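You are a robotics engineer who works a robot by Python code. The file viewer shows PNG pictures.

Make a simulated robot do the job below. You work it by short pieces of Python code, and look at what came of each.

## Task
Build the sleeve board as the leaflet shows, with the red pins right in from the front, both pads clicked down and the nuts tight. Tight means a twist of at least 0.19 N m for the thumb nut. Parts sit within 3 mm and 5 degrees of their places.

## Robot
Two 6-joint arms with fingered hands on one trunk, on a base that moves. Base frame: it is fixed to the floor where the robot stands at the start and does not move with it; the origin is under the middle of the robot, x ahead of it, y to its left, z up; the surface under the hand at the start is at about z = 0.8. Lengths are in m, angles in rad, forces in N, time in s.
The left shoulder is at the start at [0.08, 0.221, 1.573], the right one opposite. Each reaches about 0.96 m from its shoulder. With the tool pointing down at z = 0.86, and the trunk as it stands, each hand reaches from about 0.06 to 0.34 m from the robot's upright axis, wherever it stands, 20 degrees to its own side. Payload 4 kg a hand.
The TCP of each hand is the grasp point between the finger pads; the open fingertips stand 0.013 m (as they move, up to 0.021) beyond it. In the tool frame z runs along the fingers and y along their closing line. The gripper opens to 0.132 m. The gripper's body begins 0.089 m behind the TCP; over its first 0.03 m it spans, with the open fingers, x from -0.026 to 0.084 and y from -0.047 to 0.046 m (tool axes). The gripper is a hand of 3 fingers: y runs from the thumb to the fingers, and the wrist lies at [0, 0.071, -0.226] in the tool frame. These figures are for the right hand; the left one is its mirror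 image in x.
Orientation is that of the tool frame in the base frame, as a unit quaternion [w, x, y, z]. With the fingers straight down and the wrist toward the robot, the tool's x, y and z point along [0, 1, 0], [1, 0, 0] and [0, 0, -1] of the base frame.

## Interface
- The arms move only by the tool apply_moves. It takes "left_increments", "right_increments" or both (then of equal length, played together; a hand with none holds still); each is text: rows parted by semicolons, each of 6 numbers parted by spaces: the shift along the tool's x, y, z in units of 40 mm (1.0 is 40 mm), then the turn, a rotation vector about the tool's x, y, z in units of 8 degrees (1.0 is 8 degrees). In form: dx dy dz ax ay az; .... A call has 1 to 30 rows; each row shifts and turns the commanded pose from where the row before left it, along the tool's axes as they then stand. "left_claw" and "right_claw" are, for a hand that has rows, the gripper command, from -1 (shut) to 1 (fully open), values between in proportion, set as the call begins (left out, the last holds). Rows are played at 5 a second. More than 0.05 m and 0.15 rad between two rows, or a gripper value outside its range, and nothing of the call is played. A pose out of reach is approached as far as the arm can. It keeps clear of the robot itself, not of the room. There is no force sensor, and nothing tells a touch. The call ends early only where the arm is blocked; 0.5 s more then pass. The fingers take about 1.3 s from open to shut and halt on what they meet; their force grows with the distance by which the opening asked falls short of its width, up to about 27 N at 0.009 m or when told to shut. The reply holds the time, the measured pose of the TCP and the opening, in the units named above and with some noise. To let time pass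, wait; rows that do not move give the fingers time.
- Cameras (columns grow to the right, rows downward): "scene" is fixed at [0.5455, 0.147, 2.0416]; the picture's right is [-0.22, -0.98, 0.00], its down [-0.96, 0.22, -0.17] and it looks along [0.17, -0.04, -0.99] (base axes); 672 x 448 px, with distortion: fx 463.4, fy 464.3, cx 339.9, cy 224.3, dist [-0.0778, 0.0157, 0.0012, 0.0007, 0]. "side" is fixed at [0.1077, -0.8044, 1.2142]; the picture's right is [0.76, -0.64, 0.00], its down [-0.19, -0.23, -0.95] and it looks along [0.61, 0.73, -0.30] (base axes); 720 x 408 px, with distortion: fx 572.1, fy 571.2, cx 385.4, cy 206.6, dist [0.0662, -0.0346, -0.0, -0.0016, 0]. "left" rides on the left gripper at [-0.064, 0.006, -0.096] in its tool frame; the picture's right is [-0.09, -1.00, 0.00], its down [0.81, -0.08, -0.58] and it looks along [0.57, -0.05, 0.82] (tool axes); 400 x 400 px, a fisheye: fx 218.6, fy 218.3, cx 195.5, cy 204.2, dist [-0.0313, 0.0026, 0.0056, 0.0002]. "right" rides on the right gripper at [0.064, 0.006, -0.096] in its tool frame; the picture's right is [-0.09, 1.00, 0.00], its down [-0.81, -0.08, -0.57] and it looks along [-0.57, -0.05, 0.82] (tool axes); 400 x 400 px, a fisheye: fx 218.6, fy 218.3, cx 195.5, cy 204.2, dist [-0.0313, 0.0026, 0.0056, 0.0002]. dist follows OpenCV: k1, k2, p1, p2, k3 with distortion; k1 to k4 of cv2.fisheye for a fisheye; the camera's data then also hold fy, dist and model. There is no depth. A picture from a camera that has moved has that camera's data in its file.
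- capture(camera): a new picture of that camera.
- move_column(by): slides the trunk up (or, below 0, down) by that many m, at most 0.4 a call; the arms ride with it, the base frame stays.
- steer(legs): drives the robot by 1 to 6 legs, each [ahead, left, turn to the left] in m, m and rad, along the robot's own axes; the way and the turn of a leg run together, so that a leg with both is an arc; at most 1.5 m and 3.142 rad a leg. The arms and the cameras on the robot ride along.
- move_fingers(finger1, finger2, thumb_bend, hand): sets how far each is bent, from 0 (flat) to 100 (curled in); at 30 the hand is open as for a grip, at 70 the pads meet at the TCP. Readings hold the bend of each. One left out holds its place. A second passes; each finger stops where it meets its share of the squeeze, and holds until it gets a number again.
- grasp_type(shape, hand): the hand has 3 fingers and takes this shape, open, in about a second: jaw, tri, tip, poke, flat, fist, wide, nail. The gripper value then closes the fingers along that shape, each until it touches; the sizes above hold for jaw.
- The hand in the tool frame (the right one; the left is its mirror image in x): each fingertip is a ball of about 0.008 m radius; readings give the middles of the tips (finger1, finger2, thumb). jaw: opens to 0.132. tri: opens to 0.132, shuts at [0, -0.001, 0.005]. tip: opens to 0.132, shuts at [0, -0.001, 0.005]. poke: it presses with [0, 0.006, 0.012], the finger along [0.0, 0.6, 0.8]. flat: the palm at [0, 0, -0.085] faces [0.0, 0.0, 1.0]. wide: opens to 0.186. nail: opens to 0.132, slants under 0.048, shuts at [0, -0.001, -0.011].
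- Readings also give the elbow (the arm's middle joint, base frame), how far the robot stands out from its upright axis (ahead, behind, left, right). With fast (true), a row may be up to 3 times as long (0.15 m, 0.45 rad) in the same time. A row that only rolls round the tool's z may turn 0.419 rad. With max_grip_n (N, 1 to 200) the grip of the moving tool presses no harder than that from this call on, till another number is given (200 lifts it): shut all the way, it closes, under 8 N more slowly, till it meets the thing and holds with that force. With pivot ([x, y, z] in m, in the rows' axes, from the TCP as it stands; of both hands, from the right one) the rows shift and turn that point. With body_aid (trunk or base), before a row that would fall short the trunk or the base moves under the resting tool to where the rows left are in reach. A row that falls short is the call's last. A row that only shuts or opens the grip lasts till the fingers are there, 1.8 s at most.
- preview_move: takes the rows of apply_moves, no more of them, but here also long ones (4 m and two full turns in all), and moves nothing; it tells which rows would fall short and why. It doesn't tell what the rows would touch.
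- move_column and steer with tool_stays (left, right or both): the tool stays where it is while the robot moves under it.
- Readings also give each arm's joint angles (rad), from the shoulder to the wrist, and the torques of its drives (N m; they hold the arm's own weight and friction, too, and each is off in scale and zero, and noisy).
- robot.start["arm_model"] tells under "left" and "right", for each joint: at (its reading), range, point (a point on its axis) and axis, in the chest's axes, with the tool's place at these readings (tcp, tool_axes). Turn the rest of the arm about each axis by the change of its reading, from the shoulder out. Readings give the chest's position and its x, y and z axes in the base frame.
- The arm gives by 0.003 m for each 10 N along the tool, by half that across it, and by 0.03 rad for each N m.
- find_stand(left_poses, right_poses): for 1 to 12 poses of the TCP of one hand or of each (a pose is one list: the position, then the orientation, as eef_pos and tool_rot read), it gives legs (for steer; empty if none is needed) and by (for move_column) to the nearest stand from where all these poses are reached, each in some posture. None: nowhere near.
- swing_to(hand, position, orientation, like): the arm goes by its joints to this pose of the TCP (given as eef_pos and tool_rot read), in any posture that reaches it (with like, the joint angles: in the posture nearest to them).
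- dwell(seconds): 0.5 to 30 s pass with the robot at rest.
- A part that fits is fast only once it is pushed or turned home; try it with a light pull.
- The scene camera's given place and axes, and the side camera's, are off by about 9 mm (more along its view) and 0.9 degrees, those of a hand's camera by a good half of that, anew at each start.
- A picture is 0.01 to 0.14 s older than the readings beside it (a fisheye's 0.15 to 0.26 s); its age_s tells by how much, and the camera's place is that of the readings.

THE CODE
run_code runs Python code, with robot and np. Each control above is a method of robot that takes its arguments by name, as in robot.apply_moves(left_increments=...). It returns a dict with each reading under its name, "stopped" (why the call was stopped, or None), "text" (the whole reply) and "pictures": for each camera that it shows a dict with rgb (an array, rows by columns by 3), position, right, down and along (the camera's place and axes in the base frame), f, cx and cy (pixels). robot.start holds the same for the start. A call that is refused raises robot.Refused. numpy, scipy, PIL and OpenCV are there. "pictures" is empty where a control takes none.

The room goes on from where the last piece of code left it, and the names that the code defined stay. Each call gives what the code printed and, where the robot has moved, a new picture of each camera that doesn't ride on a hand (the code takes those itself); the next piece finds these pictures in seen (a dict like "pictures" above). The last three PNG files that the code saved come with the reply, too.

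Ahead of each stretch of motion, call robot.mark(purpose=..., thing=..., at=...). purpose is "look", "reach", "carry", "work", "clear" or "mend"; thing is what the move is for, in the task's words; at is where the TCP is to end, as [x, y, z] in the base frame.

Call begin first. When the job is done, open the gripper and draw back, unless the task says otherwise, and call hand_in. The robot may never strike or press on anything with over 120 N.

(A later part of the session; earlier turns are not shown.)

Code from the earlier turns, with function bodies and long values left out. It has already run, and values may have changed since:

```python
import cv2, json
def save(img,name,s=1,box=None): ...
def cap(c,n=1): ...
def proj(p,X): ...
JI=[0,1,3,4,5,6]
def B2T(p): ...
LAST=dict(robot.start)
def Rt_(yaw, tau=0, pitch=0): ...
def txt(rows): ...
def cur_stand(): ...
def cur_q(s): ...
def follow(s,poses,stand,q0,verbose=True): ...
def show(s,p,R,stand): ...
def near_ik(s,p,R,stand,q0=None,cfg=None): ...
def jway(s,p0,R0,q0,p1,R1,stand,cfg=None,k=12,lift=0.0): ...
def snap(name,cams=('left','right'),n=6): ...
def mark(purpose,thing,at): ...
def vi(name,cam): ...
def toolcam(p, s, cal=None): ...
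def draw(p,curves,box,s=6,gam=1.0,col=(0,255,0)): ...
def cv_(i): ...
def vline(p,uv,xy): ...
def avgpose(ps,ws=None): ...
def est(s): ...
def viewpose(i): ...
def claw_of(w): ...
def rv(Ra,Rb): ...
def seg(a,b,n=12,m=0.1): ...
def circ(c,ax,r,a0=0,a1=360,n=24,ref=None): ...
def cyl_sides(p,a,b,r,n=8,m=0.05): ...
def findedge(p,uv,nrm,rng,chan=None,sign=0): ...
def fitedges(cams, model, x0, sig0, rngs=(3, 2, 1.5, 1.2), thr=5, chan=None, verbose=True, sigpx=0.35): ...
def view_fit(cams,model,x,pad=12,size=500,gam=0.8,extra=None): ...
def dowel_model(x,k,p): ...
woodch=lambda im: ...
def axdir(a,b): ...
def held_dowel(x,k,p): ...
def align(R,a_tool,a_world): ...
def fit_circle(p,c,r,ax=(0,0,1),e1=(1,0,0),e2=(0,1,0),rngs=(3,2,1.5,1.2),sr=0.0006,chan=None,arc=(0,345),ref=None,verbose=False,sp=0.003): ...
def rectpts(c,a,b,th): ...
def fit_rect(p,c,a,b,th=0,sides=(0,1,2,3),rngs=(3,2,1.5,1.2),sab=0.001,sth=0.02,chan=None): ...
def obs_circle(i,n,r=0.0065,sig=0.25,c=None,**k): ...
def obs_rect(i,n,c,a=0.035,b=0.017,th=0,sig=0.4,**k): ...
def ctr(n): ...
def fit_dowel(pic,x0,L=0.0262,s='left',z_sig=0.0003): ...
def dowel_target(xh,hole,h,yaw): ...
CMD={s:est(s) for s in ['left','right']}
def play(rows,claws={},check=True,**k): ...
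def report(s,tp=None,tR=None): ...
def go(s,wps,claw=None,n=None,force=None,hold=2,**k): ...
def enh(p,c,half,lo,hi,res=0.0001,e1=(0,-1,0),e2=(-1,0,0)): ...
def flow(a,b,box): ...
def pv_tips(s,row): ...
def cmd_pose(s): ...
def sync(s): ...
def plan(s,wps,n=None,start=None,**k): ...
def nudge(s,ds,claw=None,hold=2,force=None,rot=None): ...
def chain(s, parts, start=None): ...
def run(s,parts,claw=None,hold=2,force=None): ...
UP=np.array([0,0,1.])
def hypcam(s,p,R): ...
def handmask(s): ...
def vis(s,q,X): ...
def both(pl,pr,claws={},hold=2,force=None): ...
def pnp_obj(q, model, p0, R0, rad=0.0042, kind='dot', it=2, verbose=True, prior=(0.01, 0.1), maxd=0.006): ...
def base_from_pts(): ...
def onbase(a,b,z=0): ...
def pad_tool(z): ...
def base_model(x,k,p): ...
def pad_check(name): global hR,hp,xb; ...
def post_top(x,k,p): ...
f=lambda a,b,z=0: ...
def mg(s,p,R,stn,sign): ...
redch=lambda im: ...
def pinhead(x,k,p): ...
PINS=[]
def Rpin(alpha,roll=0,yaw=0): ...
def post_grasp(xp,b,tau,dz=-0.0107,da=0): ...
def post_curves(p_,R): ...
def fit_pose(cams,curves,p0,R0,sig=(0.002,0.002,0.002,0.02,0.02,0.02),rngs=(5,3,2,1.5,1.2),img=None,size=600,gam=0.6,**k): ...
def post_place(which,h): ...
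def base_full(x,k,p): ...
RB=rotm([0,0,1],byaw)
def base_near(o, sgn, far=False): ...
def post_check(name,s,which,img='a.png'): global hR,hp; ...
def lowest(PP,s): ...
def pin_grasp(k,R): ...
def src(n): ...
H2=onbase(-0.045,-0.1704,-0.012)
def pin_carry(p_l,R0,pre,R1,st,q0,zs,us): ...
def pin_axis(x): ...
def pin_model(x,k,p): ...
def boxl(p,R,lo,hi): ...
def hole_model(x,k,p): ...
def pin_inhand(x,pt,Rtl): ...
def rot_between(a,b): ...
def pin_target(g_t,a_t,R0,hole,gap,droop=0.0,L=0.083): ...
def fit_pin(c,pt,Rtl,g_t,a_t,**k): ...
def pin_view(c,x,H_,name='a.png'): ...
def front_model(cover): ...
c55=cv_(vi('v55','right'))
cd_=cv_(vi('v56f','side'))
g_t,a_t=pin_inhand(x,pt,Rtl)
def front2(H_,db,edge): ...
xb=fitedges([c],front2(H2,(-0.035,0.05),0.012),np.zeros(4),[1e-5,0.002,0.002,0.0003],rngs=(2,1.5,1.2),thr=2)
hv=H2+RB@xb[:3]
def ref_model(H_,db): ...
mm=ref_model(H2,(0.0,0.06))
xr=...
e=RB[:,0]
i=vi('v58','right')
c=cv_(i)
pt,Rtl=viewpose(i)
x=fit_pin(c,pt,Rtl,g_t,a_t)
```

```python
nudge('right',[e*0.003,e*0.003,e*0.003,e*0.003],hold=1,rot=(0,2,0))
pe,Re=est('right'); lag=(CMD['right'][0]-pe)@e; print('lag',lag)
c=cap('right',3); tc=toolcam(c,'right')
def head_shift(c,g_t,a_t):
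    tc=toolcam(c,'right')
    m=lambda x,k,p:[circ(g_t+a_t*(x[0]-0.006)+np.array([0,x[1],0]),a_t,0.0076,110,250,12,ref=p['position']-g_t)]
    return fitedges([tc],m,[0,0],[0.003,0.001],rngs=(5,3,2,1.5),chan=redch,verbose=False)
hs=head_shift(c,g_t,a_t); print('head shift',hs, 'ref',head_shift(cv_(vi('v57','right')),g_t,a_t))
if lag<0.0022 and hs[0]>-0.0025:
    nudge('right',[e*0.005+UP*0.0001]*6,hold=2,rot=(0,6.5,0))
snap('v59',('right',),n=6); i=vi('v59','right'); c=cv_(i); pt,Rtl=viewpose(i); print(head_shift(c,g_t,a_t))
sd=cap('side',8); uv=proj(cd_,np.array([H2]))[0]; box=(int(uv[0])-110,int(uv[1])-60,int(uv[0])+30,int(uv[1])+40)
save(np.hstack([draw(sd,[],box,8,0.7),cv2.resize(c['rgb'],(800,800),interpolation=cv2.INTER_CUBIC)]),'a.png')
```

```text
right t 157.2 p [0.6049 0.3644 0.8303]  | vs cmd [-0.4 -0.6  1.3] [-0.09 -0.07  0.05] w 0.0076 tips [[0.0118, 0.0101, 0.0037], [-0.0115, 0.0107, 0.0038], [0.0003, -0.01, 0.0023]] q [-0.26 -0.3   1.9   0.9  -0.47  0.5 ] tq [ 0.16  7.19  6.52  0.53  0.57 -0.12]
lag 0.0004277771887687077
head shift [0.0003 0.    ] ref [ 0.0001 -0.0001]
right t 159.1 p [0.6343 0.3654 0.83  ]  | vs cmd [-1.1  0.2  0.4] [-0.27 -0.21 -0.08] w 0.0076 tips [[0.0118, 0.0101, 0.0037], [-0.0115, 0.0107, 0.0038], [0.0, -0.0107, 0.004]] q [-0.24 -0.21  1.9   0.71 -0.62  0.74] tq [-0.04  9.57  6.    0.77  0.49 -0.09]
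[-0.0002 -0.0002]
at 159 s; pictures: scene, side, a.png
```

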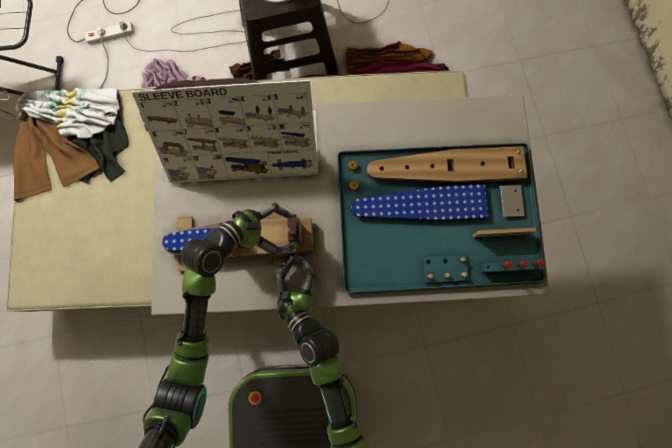

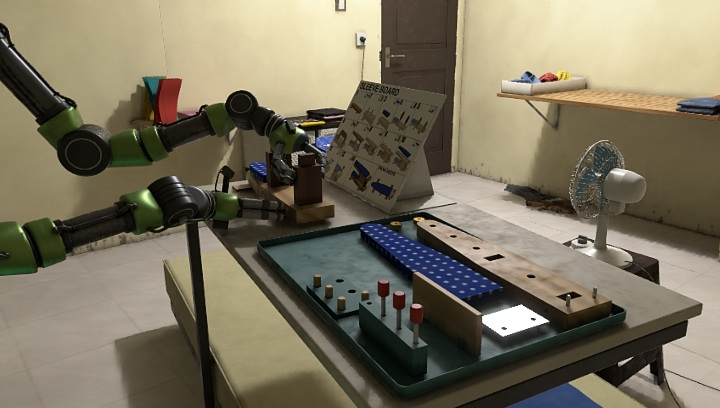

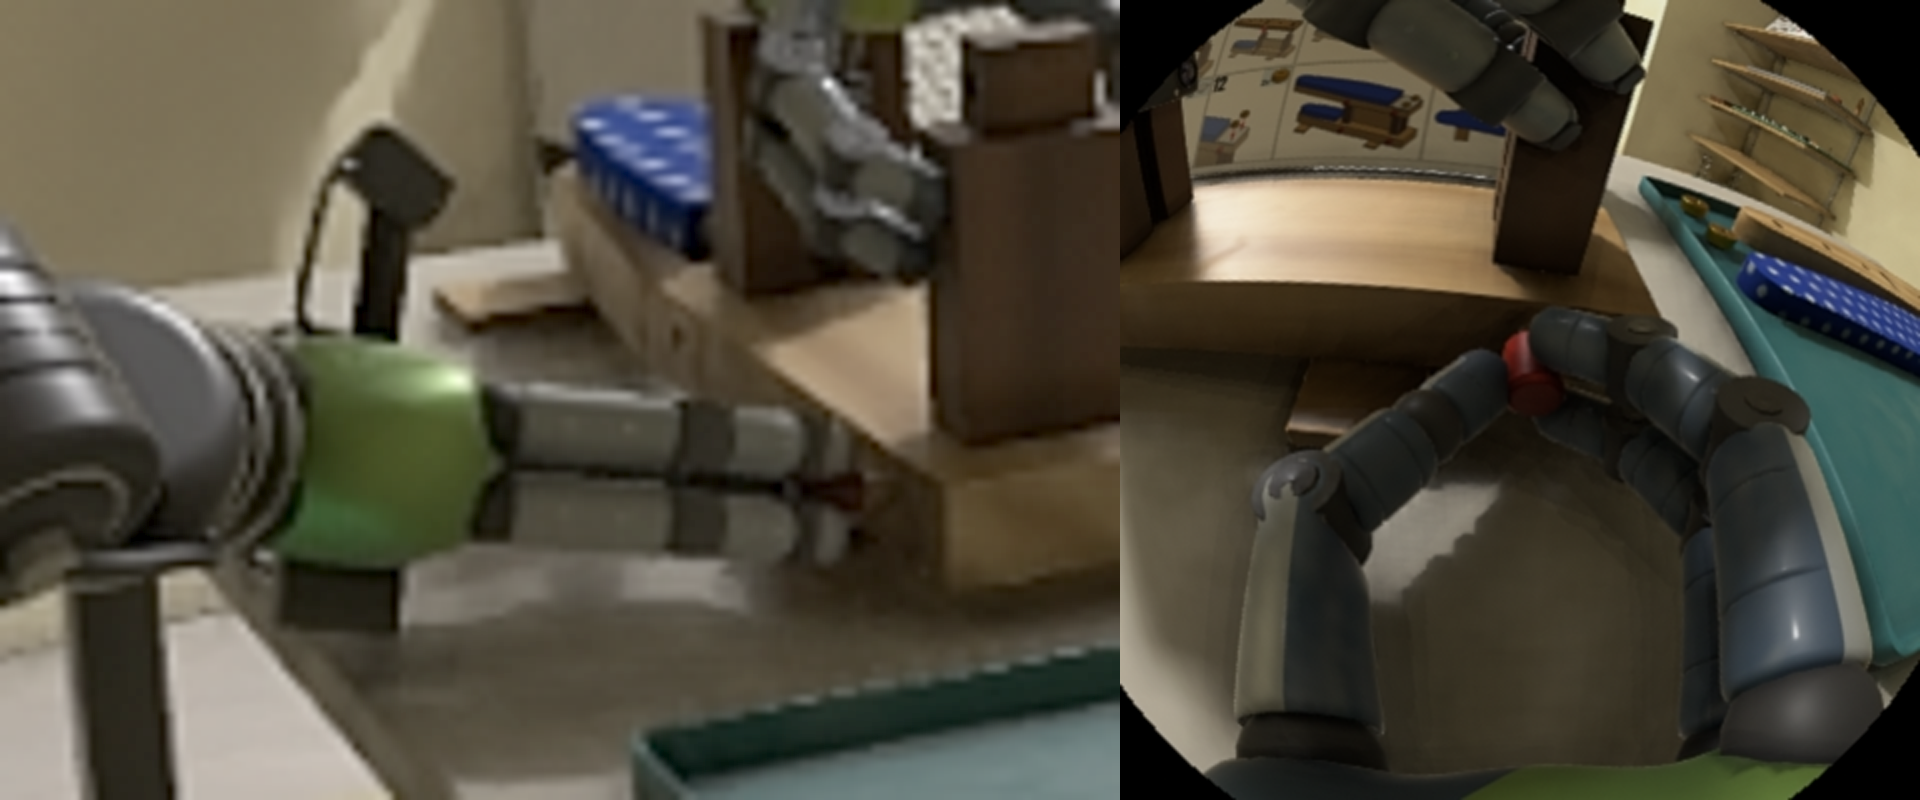

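```python
nudge('right',[e*0.004,e*0.004,e*0.003],hold=3)
snap('v60',('right',),n=8); i=vi('v60','right'); c=cv_(i); pt,Rtl=viewpose(i); print(head_shift(c,g_t,a_t))
snap('v60f',('scene','side'),n=12)
cs_=cv_(vi('v60f','scene')); cd_=cv_(vi('v60f','side'))
ims=[]
for cc in (cs_,cd_):
    uv=proj(cc,np.array([H2]))[0]; box=(int(uv[0])-20,int(uv[1])-20,int(uv[0])+20,int(uv[1])+20)
    ims.append(draw(cc,[circ(H2,RB[:,0],0.0075)],box,15,0.6))
ims.append(draw(c,[circ(H2,RB[:,0],0.0075)],(175,150,235,210),10,0.6))
save(np.hstack(ims),'a.png')
```

```text
right t 160.4 p [0.6427 0.3658 0.83  ]  | vs cmd [-3.6  0.4  0.4] [-0.21 -0.05 -0.07] w 0.0078 tips [[0.0118, 0.0101, 0.0037], [-0.0115, 0.0107, 0.0038], [0.0004, -0.0106, 0.0028]] q [-0.23 -0.18  1.88  0.71 -0.63  0.74] tq [-0.99 13.66  7.27  0.72  1.07 -0.43]
[0. 0.]
at 160 s; pictures: scene, side, a.png
```

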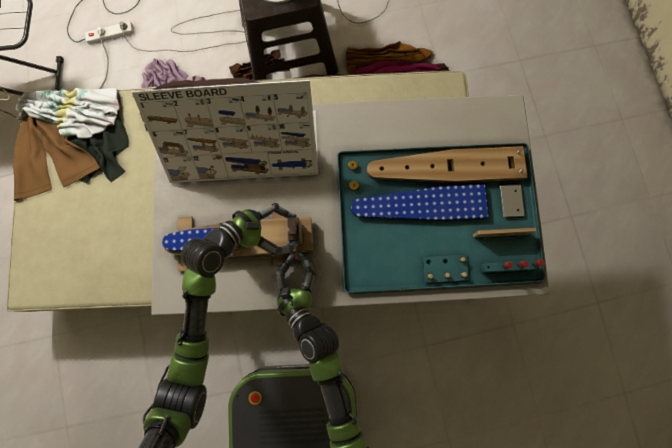

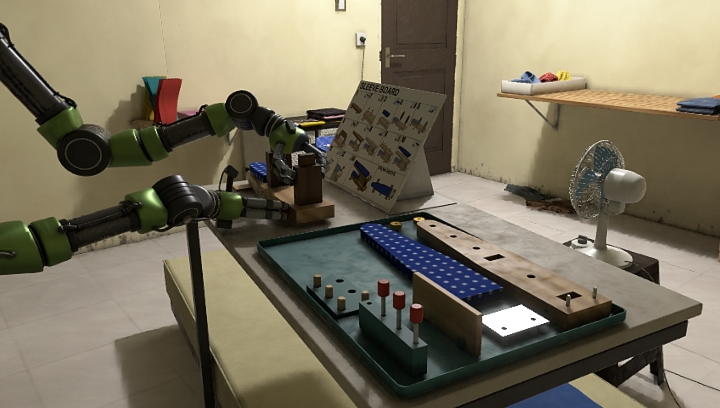

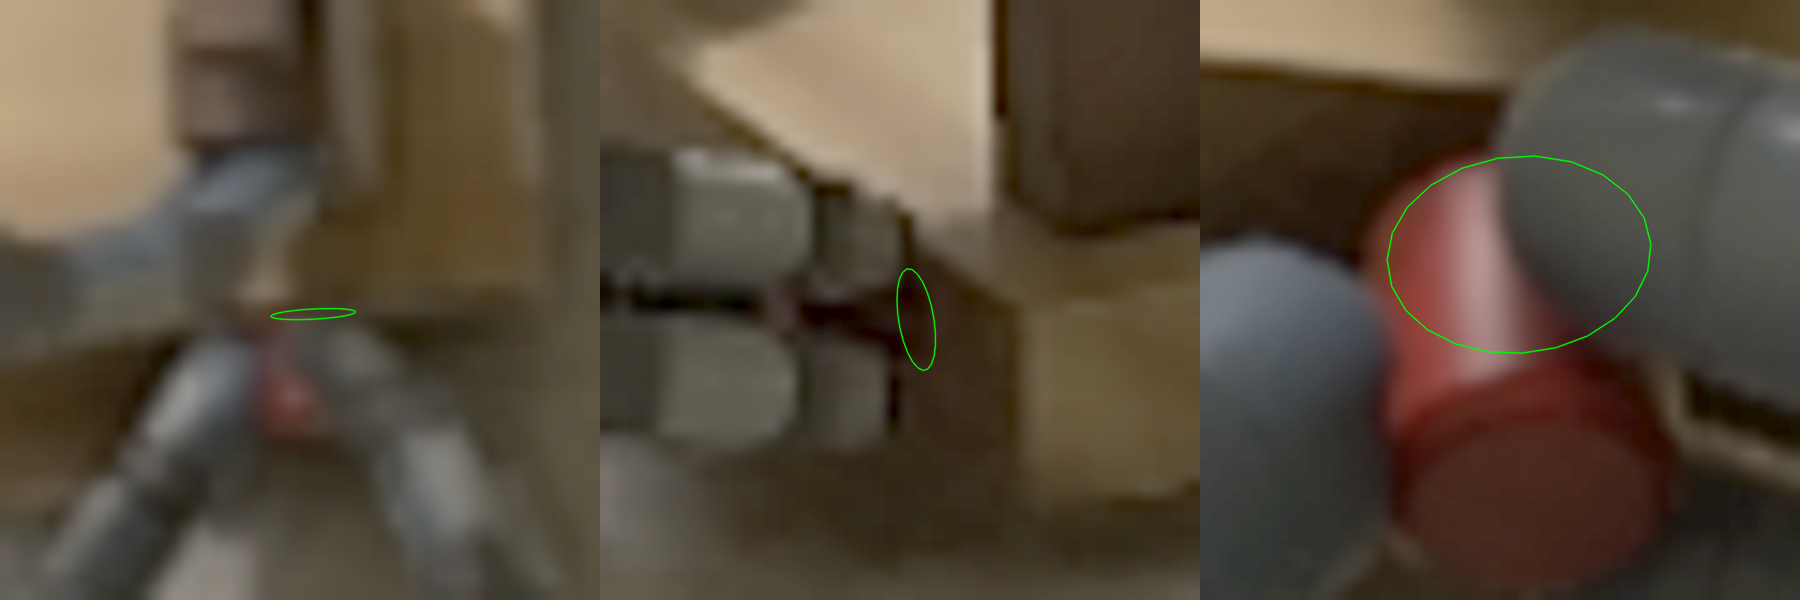

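```python
def base_ref(c):
    m=lambda x,k,p:[seg(H2+RB@np.array([x[0],0.012,0.012]),H2+RB@np.array([x[0],0.06,0.012]),20,0)]
    return fitedges([c],m,[0],[0.005],rngs=(4,2,1.2),thr=3,verbose=False)[0]
def gapnow(nm):
    snap(nm,('right',),n=6); i=vi(nm,'right'); c=cv_(i); pt,Rtl=viewpose(i); hs=head_shift(c,g_t,a_t)
    hb=pt+Rtl@g_t+e*(0.013+hs[0]); b=base_ref(c)
    print(nm,'head slip %.2f'%(hs[0]*1000),'gap %.2f'%(((H2-hb)@e+b)*1000),'z %.4f'%hb[2],'left',(est('left')[0]).round(4),'tq',np.array(LAST['right_joint torques'])[JI]); return c
gapnow('v60b')
nudge('right',[e*0.003],hold=2); gapnow('v61')
nudge('right',[-e*0.004,-e*0.0045],hold=2); c=gapnow('v62')
save(np.hstack([draw(cv_(vi(n_,'right')),[],(165,130,245,210),8,0.6) for n_ in('v60','v61','v62')]),'a.png')
```

```text
v60b head slip -0.92 gap -0.03 z 0.8299 left [0.7045 0.3669 0.9014] tq [-0.99 13.66  7.27  0.72  1.07 -0.43]
right t 161.2 p [0.645  0.3657 0.8299]  | vs cmd [-4.4  0.4  0.3] [-0.22  0.04 -0.08] w 0.0079 tips [[0.0118, 0.0109, 0.0042], [-0.0115, 0.0107, 0.0038], [0.0, -0.0107, 0.0033]] q [-0.23 -0.18  1.87  0.71 -0.63  0.74] tq [-0.55 14.46  7.08  0.63  1.13 -0.33]
v61 head slip -1.40 gap 0.52 z 0.8305 left [0.7058 0.367  0.9024] tq [-0.55 14.46  7.08  0.63  1.13 -0.33]
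right t 162.3 p [0.6427 0.3662 0.8298]  | vs cmd [1.9 0.8 0.2] [-0.23  0.02 -0.02] w 0.0075 tips [[0.0114, 0.0112, 0.005], [-0.0115, 0.0115, 0.0039], [0.0, -0.0107, 0.0033]] q [-0.23 -0.19  1.88  0.72 -0.63  0.74] tq [-1.14  8.09  7.73  0.81  0.52 -0.24]
v62 head slip -0.63 gap 1.78 z 0.8304 left [0.7059 0.3671 0.9023] tq [-1.14  8.09  7.73  0.81  0.52 -0.24]
at 162 s; pictures: scene, side, a.png
```

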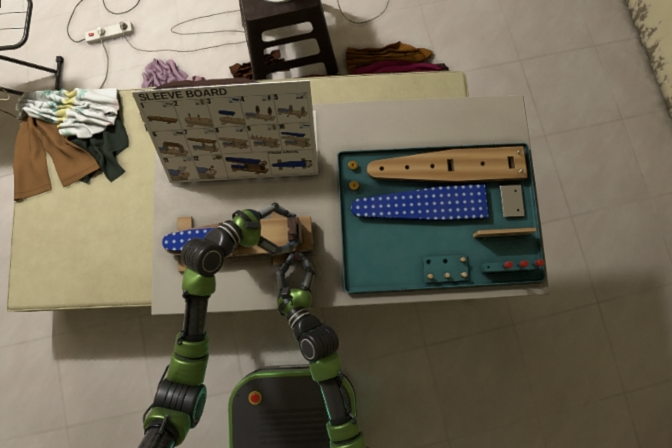

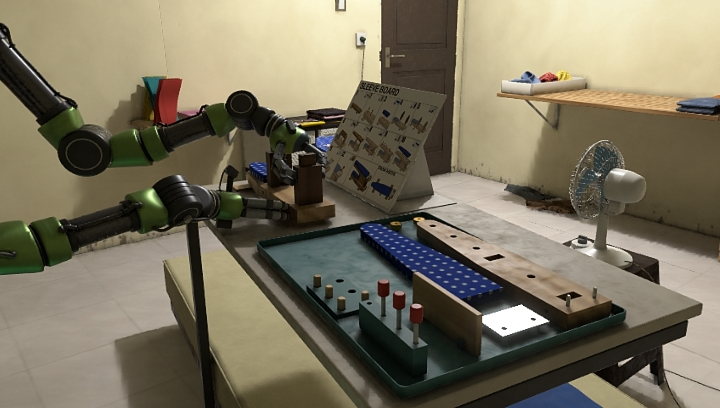

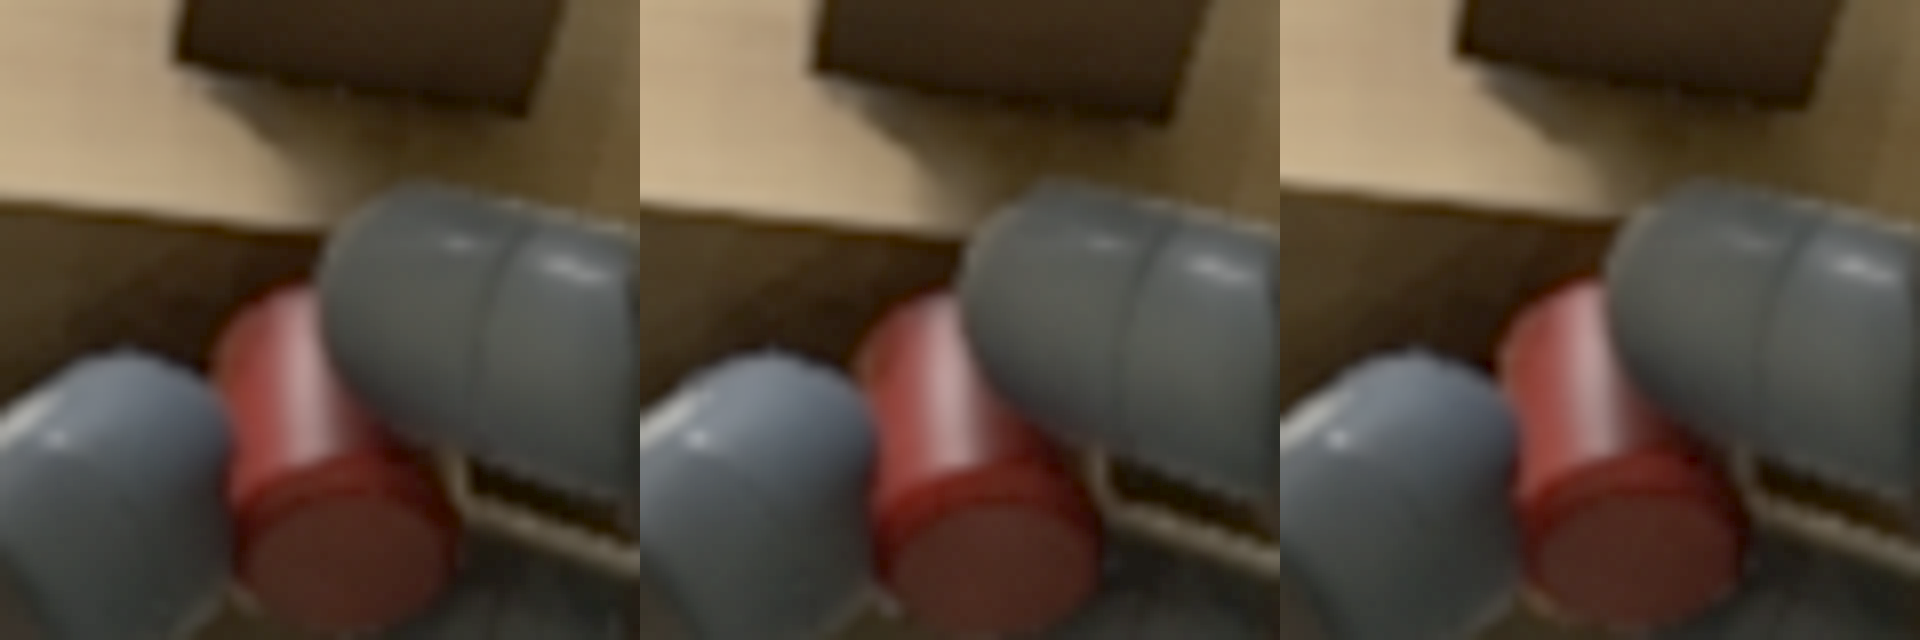

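```python
st=cur_stand(); print(st, LAST['left_elbow'] if 'left_elbow' in LAST else [k for k in LAST if 'elbow' in k])
for tau in(-10,-14):
    R_=Rt_(-160,tau); show('right',pin_grasp(1,R_),R_,st); show('right',pin_grasp(1,R_)+UP*0.046,R_,st)
for al,ro in((8,15),(13,15),(8,10),(13,10)):
    R_=Rpin(al,ro,0.5)
    for u in(0.55,0.645): show('right',np.array([u,0.536,0.829]),R_,st)
pl,Rl=est('left'); print('left wrist',pl+Rl@np.array([0,0.071,-0.226]), B2T(LAST[[k for k in LAST if 'elbow' in k and 'left' in k][0]]))
```

```text
[np.float64(0.040510049046215836), np.float64(0.4624603074062391), np.float64(0.0015329251994329607), np.float64(1.2701)] [0.4109, 0.5733, 0.9487]
right [ 0.5926 -0.1756  0.8924] [ 0.85  0.83  1.05  0.71 -1.69  2.17] m 0.31 B m 0.31 elb [0.32 0.02 1.05]
right [ 0.5926 -0.1756  0.9384] [ 0.85  0.87  1.11  0.72 -1.77  2.24] m 0.24 B m 0.24 elb [0.32 0.01 1.06]
right [ 0.5927 -0.1759  0.8923] [ 0.86  0.88  0.94  0.73 -1.7   2.17] m 0.31 B m 0.31 elb [0.32 0.01 1.06]
right [ 0.5927 -0.1759  0.9383] [ 0.86  0.91  1.01  0.75 -1.78  2.25] m 0.23 B m 0.23 elb [0.33 0.   1.07]
right [0.55  0.536 0.829] [-0.83 -0.18  1.81 -0.43 -0.37  1.91] m 0.76 B m 0.15 elb [0.1  0.22 0.89]
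right [0.645 0.536 0.829] [-0.65  0.01  1.62  0.08 -0.33  1.38] m 0.95 B m -0.20 elb [0.15 0.27 0.9 ]
right [0.55  0.536 0.829] [-0.83 -0.17  1.85 -0.34 -0.48  1.87] m 0.72 B m 0.06 elb [0.1  0.22 0.89]
right [0.645 0.536 0.829] [-0.65  0.02  1.66  0.03 -0.45  1.48] m 0.91 B m -0.25 elb [0.15 0.27 0.9 ]
right [0.55  0.536 0.829] [-0.82 -0.19  1.8  -0.46 -0.29  2.  ] m 0.77 B m 0.18 elb [0.09 0.22 0.9 ]
right [0.645 0.536 0.829] [-0.64  0.    1.61  0.19 -0.26  1.33] m 0.96 B m -0.09 elb [0.15 0.26 0.9 ]
right [0.55  0.536 0.829] [-0.82 -0.18  1.85 -0.32 -0.41  1.92] m 0.72 B m 0.04 elb [0.1  0.22 0.89]
right [0.645 0.536 0.829] [-0.64  0.01  1.65  0.13 -0.38  1.45] m 0.91 B m -0.15 elb [0.15 0.27 0.9 ]
left wrist [0.6348 0.558  1.0231] [0.3051 0.6359 0.9487]
at 162 s; pictures: none, as the robot has not moved
```

```python
nudge('right',[e*0.002,e*0.002],hold=1); gapnow('v63')
RPK2=Rt_(-160,-14); p,R=CMD['right']; g2=pin_grasp(1,RPK2)+np.array([-0.0015,-0.0005,0]); hov=g2+UP*0.024
mark('clear','red pin',p-e*0.05)
nudge('right',[-e*0.0005],claw=claw_of(0.024),hold=1)
p,R=CMD['right']; st=cur_stand(); q0=cur_q('right')
pb=p-e*0.045+UP*0.012
way,_=jway('right',pb,R,near_ik('right',pb,R,st,q0),hov+UP*0.015,RPK2,st,k=4)
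W=[(p-e*0.022+UP*0.002,R),(pb,R),(np.array([0.585,0.26,0.885]),way[0][1]),(np.array([0.585,0.10,0.925]),way[1][1]),(np.array([0.588,-0.06,0.945]),way[2][1]),(hov+np.array([0,0.012,0.012]),RPK2),(hov,RPK2)]
rows,PP=chain('right',[(W,dict(ease=2))]); print(len(rows),follow('right',PP,st,q0,False))
mark('reach','red pin',g2)
run('right',[(W,dict(ease=2))],hold=2)
def look_pin(nm,k):
    snap(nm,('right',)); i=vi(nm,'right'); c=cv_(i); pt,Rtl=viewpose(i)
    x=fitedges([c],pinhead,np.r_[PINS[k][:2]+[-0.0015,0],0.8945,0.0076,0.0195],[0.002,0.002,0.0004,0.0001,0.0003],rngs=(5,3,2,1.5),chan=redch)
    gt=Rtl.T@(x[:3]-UP*0.007-pt); print('grip pt in tool',gt.round(4),'view-cmd',((pt-CMD['right'][0])*1000).round(1))
    save(np.hstack([view_fit([c],pinhead,x,pad=50,size=800),cv2.resize(c['rgb'],(800,800),interpolation=cv2.INTER_CUBIC)]),'a.png')
    return gt,pt,Rtl,x
gt,pt,Rtl,xp=look_pin('v64',1)
```

```text
right t 163.1 p [0.6431 0.3651 0.8293]  | vs cmd [-1.8 -0.2 -0.3] [-0.2   0.03 -0.02] w 0.0076 tips [[0.0117, 0.0108, 0.0046], [-0.0124, 0.0098, 0.0043], [0.0, -0.0107, 0.0033]] q [-0.23 -0.18  1.88  0.72 -0.63  0.74] tq [ 0.12 11.32  7.79  0.73  1.15 -0.43]
v63 head slip -1.07 gap 1.16 z 0.8299 left [0.7058 0.367  0.9024] tq [ 0.12 11.32  7.79  0.73  1.15 -0.43]
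right t 164.5 p [0.6449 0.3659 0.8295]  | vs cmd [ 0.5  0.5 -0.1] [-0.23  0.06 -0.03] w 0.0256 tips [[0.0117, 0.0203, 0.0048], [-0.0116, 0.021, 0.0049], [0.0, -0.0215, 0.0033]] q [-0.23 -0.18  1.88  0.72 -0.64  0.74] tq [ 0.06  8.9   7.12  0.67  0.87 -0.28]
19 (array([ 0.857 ,  0.8877,  0.9961,  0.741 , -1.7487,  2.2161]), np.float64(0.13737475272979127), np.float64(0.23964776512242647))
right t 169.5 p [ 0.5931 -0.1754  0.9185] err mm [2.  1.  2.2] deg [-0.17  0.15  0.11] | vs cmd [2.  1.  2.2] [-0.17  0.15  0.11] w 0.0257 tips [[0.0117, 0.0203, 0.0048], [-0.0116, 0.021, 0.0049], [0.0, -0.0215, 0.0033]] q [ 0.86  0.88  1.02  0.74 -1.76  2.23] tq [-0.67 25.55  6.18  0.92  0.1   0.01]
fit [ 0.5886 -0.1745  0.8948  0.0078  0.0194] sd*1e3 [0.12 0.29 0.37 0.05 0.22] n 36 / 36 med 0.14
grip pt in tool [0.0058 0.0039 0.0306] view-cmd [1.8 1.6 2.5]
at 169 s; pictures: scene, side, a.png
```

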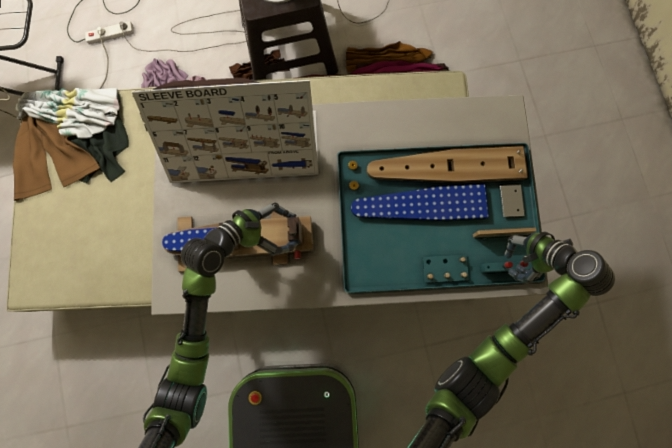

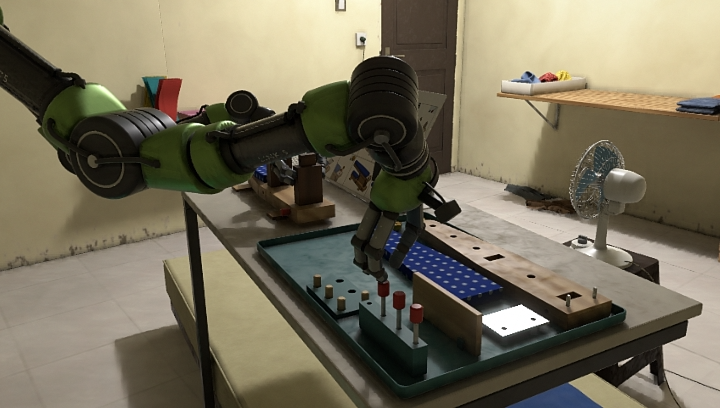

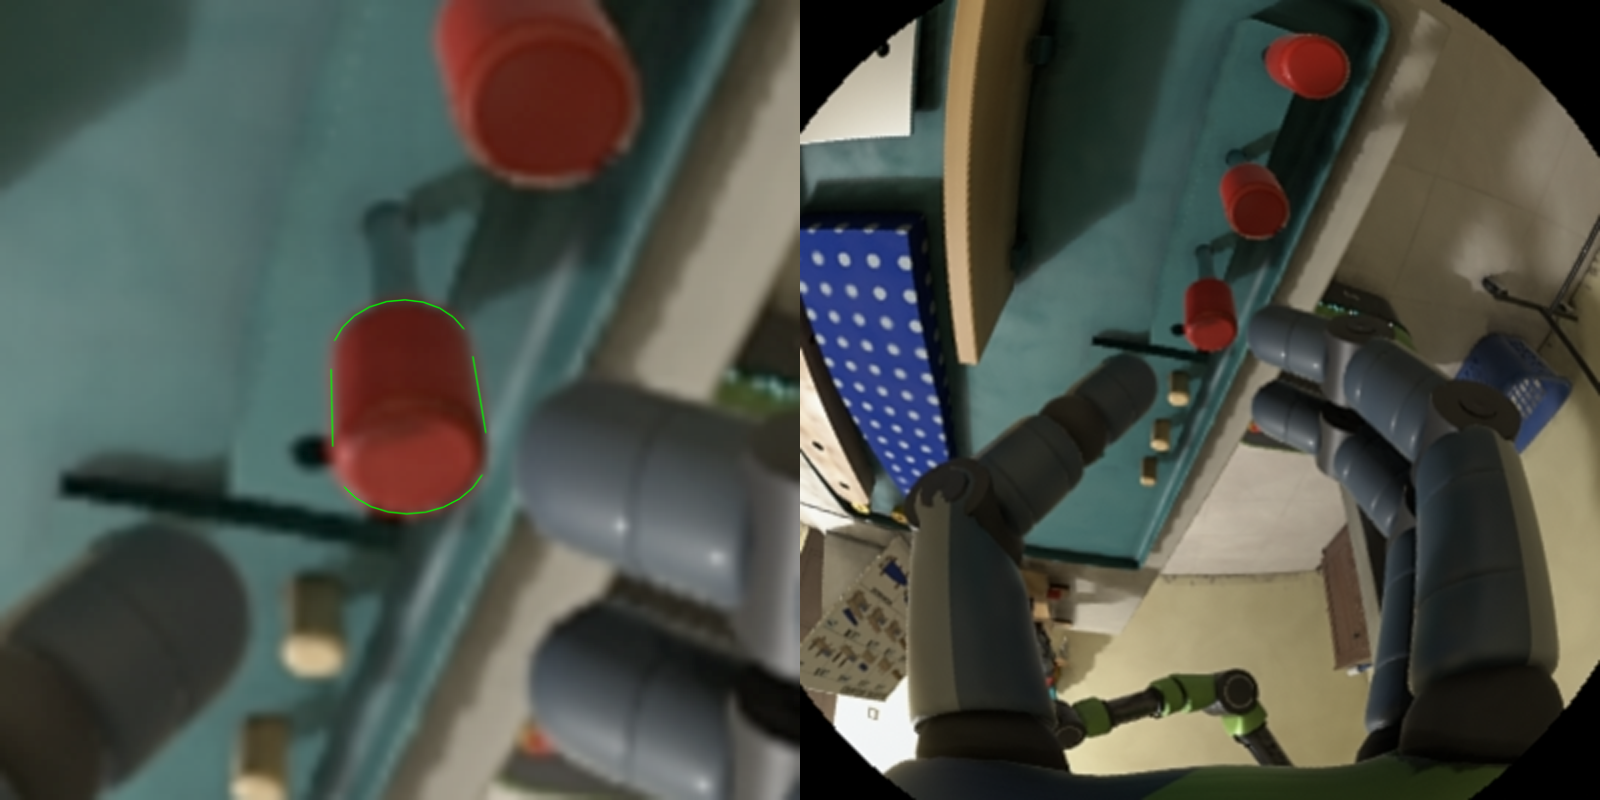

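```python
def down_to_pin(k,gt,pt,Rtl,nm):
    pe,Re=est('right'); pc,Rc=CMD['right']
    tgt=pe+Rtl@(gt-np.array([0.0003,0.0035,0.0047]))
    tgt+=(pc-pe)*0.3
    run('right',[([(tgt,Rc)],dict(n=4,ease=1))])
    gt,pt,Rtl,x=look_pin(nm,k)
    d=Rtl@(gt-np.array([0.0003,0.0035,0.0047])); print('d',d*1000)
    return d
d=down_to_pin(1,gt,pt,Rtl,'v65')
if np.abs(d).max()<0.003:
    nudge('right',[d*0.7],claw=claw_of(0.003),hold=4,force=16)
    gt,pt,Rtl,xp=look_pin('v66',1)
```

```text
right t 170.7 p [ 0.5934 -0.1736  0.8911] err mm [ 1.6  1.4 -0.3] deg [0.   0.22 0.04] | vs cmd [ 1.6  1.4 -0.3] [0.   0.22 0.04] w 0.0257 tips [[0.0117, 0.0203, 0.0048], [-0.0116, 0.021, 0.0049], [0.0, -0.0215, 0.0033]] q [ 0.85  0.87  0.98  0.74 -1.72  2.18] tq [-0.39 25.45  6.36  0.91  0.22 -0.05]
fit [ 0.5899 -0.1759  0.8942  0.0076  0.019 ] sd*1e3 [0.15 0.36 0.35 0.05 0.19] n 36 / 36 med 0.12
grip pt in tool [0.0024 0.0048 0.0031] view-cmd [ 2.1  2.2 -0.6]
d [-0.3717 -2.7114  1.0311]
right t 172.3 p [ 0.5918 -0.1779  0.8929]  | vs cmd [ 0.3 -1.   0.7] [-0.17  0.2   0.1 ] w 0.0096 tips [[0.0121, 0.0105, 0.0039], [-0.0119, 0.012, 0.0048], [-0.0001, -0.0099, 0.0031]] q [ 0.86  0.87  0.98  0.74 -1.72  2.18] tq [-0.57 25.68  6.48  1.05  0.1  -0.01]
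fit [ 0.5869 -0.1749  0.8949  0.0077  0.0198] sd*1e3 [0.16 0.39 0.36 0.07 0.23] n 23 / 36 med 0.26
grip pt in tool [-0.0019  0.004   0.0066] view-cmd [0.4 0.2 1.7]
at 172 s; pictures: scene, side, a.png
```

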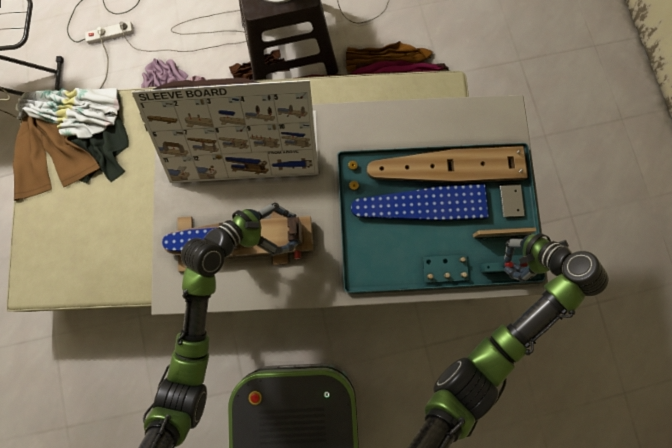

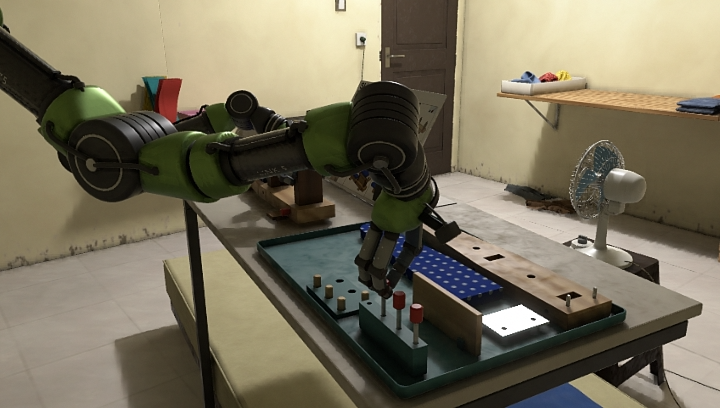

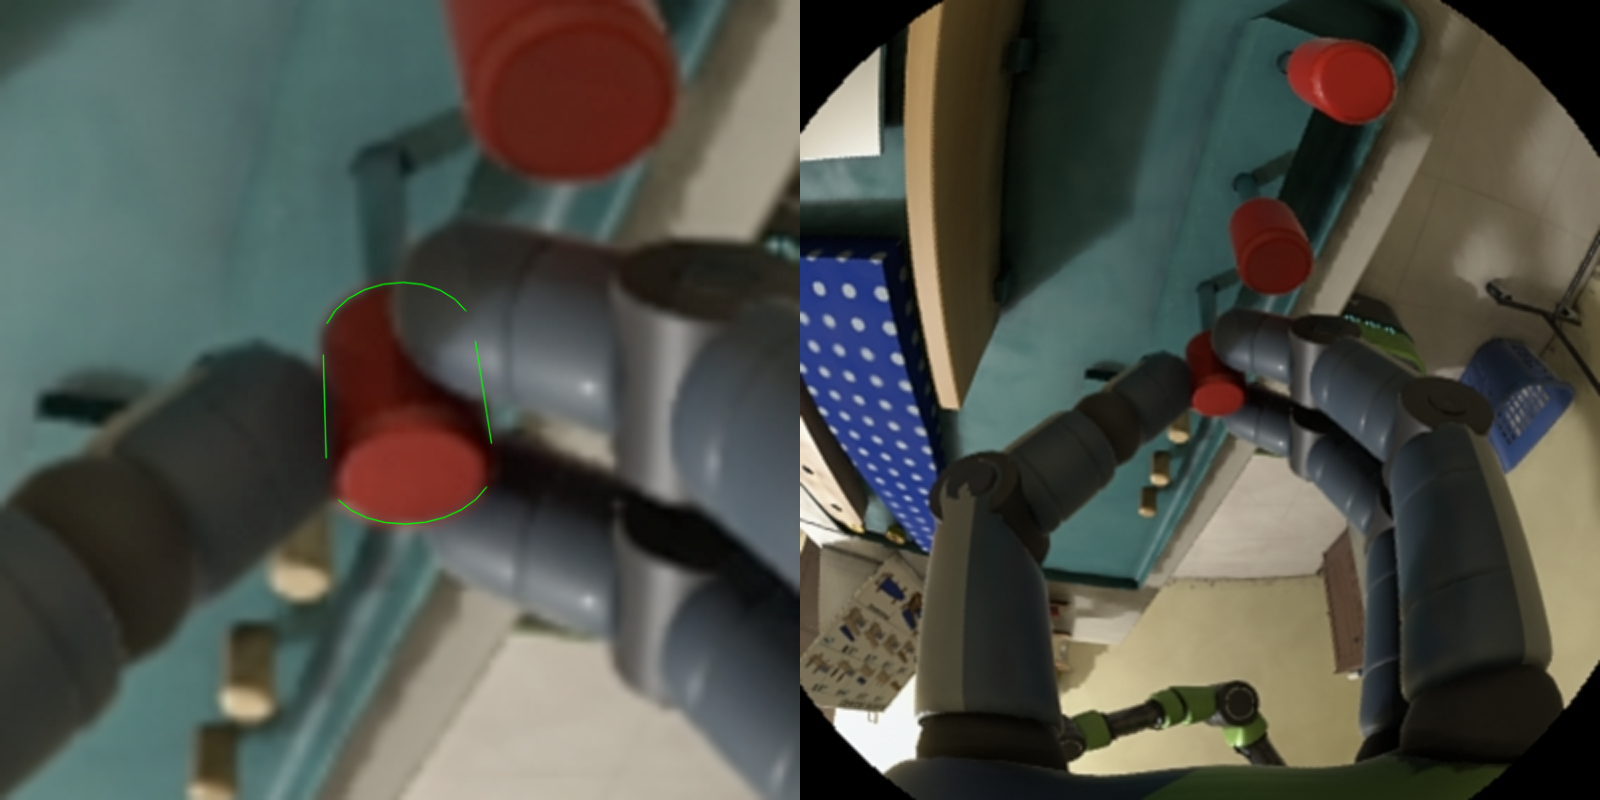

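```python
st=cur_stand(); q0=cur_q('right'); p,R=CMD['right']
a_t=np.array([0.165,-0.03,0.985]); a_t/=np.linalg.norm(a_t); g_t=np.array([0.0004,0.0038,0.0045])
H1=H2+RB@np.array([0.001,0.1704,0])
pre,RIN=pin_target(g_t,a_t,Rpin(9,8),H1+UP*0.001,0.024)
p1=p+np.array([0,0.0005,0.046])
way,_=jway('right',p1,R,near_ik('right',p1,R,st,q0),np.array([0.535,0.40,0.84]),RIN,st,k=5)
W=[(np.array([0.585,-0.04,0.952]),way[0][1]),(np.array([0.565,0.09,0.942]),way[1][1]),(np.array([0.545,0.21,0.912]),way[2][1]),(np.array([0.533,0.32,0.868]),way[3][1]),(np.array([0.533,0.43,0.835]),RIN),(pre,RIN)]
parts=[([(p1,R)],dict(n=5,ease=0)),(W,dict(ease=2))]
rows,PP=chain('right',parts); print(len(rows),follow('right',PP,st,q0,False))
A_=np.array([0.6348,0.558,1.0231]); B_=np.array([0.3051,0.6359,0.9487])
def dseg(P,A,B): t=np.clip((P-A)@(B-A)/((B-A)@(B-A)),0,1); return np.linalg.norm(P-A-t*(B-A))
for w in PP[-10:]: 
    cam=w[0]+w[1]@np.array([0.075,0.006,-0.1]); print(w[0].round(3),'tip',(w[0]+w[1]@(g_t+a_t*0.083)).round(3),'cam',cam.round(3),'d forearm %.3f'%dseg(cam,A_,B_),'wrist %.3f'%dseg(w[0]+w[1]@np.array([0,0.071,-0.226]),A_,B_))
print(robot.preview_move(right_increments=txt(rows))['text'][:300])
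```

```text
25 (array([-0.847 , -0.1858,  1.8096, -0.5879, -0.3244,  2.172 ]), np.float64(0.13013246603693185), np.float64(0.41255125522322444))
[0.543 0.226 0.907] tip [0.611 0.205 0.857] cam [0.519 0.216 1.029] d forearm 0.360 wrist 0.418
[0.538 0.261 0.892] tip [0.612 0.242 0.85 ] cam [0.502 0.257 1.012] d forearm 0.323 wrist 0.387
[0.534 0.297 0.877] tip [0.613 0.28  0.843] cam [0.487 0.298 0.993] d forearm 0.288 wrist 0.358
[0.533 0.333 0.863] tip [0.616 0.32  0.839] cam [0.475 0.338 0.974] d forearm 0.253 wrist 0.330
[0.533 0.37  0.85 ] tip [0.619 0.36  0.835] cam [0.464 0.377 0.954] d forearm 0.220 wrist 0.305
[0.533 0.407 0.839] tip [0.62  0.401 0.833] cam [0.453 0.415 0.934] d forearm 0.189 wrist 0.283
[0.534 0.446 0.833] tip [0.621 0.443 0.834] cam [0.447 0.455 0.924] d forearm 0.157 wrist 0.256
[0.538 0.487 0.83 ] tip [0.626 0.484 0.831] cam [0.452 0.495 0.921] d forearm 0.122 wrist 0.219
[0.544 0.519 0.829] tip [0.631 0.516 0.829] cam [0.457 0.527 0.919] d forearm 0.097 wrist 0.189
[0.547 0.535 0.829] tip [0.634 0.532 0.829] cam [0.46  0.543 0.919] d forearm 0.086 wrist 0.175
every row is in reach
right fingertips at the last pose, as now bent (base frame): [[0.636, 0.421, 0.841], [0.632, 0.418, 0.818], [0.637, 0.441, 0.827]]
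at 172 s; pictures: scene, side
```

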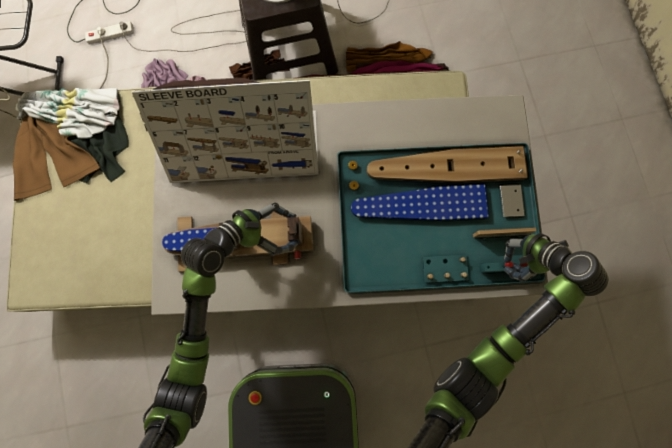

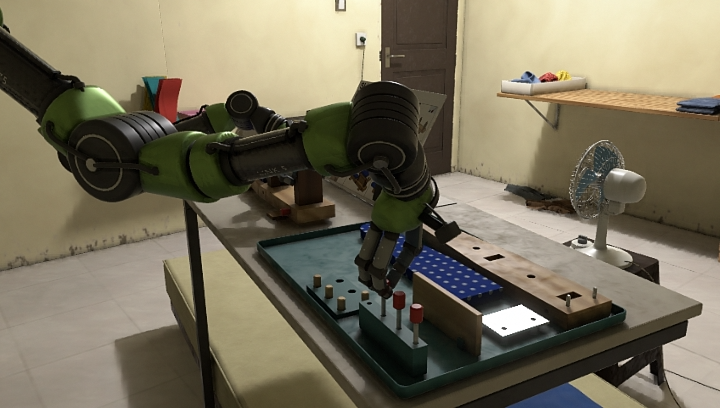

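```python
mark('carry','red pin',pre+e*0.094)
run('right',parts,hold=2)
snap('v67',('right',),n=10); i=vi('v67','right'); c=cv_(i); pt,Rtl=viewpose(i)
def fit_pin0(c,pt,Rtl,g_t,a_t):
    best=None
    for dx in(0,-0.05,0.05):
      for dy in(0,-0.03,0.03):
        a=Rtl@(a_t+np.array([dx,dy,0])); x0=np.r_[pt+Rtl@g_t,a[1]/a[0],a[2]/a[0],0.083]
        x=fitedges([c],pin_model,x0,[0.0005,0.001,0.001,0.05,0.05,0.0001],rngs=(3,2,1.5,1.2),thr=3,verbose=False)
        cs=pin_model(x,0,c); uvs=[proj(c,q) for q in cs]; uv=np.vstack(uvs); T=np.vstack([np.gradient(u,axis=0) for u in uvs]); T/=np.linalg.norm(T,axis=1)[:,None]
        d,m=findedge(c,uv,np.stack([T[:,1],-T[:,0]],1),1.2,None); w=np.ones(len(m)); w[-5:]=3; sc_=(np.minimum(m,25)*np.exp(-(d/0.5)**2)*w).sum()
        if best is None or sc_>best[0]: best=(sc_,x)
    return best[1]
x=fit_pin0(c,pt,Rtl,g_t,a_t); print('tip',x[:3]+pin_axis(x)*x[5],pin_inhand(x,pt,Rtl))
H_=H1; xh_=fitedges([c],hole_model,[0,0,0.0035],[0.002,0.002,0.0001],rngs=(3,2,1.5,1.2),thr=2)
xr=fitedges([c],ref_model(H1-e*0.0005,(-0.06,-0.005)),np.zeros(4),[0.002,0.002,0.0005,0.001],rngs=(2.5,1.5,1.2),thr=3)
hv=H1+RB@np.array([0,xh_[0],xh_[1]]); pin_view(c,x,hv)
snap('v67f',('scene','side'),n=12); cs_=cv_(vi('v67f','scene')); cd_=cv_(vi('v67f','side'))
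save(view_fit([c,cs_,cd_],pin_model,x,size=600,pad=20,extra=lambda x,k,p:[circ(hv,e,0.0035)]+ref_model(H1-e*0.0005,(-0.06,-0.005))(xr,0,p)),'b.png')
```

```text
right t 178.5 p [0.5466 0.5366 0.8284] err mm [-0.2  1.9 -0.6] deg [ 0.26 -0.08  0.2 ] | vs cmd [-0.2  1.9 -0.6] [ 0.26 -0.08  0.2 ] w 0.0096 tips [[0.0125, 0.011, 0.0043], [-0.0116, 0.0103, 0.004], [-0.0004, -0.0088, 0.0022]] q [-0.85 -0.19  1.81 -0.61 -0.32  2.19] tq [ 0.16  8.58  7.42  0.05  1.02 -0.28]
tip [0.6331 0.5346 0.8244] (array([0.0004, 0.0047, 0.0045]), array([ 0.1162, -0.0549,  0.9917]))
fit [-0.0013 -0.0019  0.0036] sd*1e3 [0.11 0.11 0.06] n 24 / 24 med 0.18
fit [-0.0005 -0.0015  0.     -0.0002] sd*1e3 [0.07 0.09 0.07 0.15] n 59 / 60 med 0.11
at 178 s; pictures: scene, side, a.png, b.png
```

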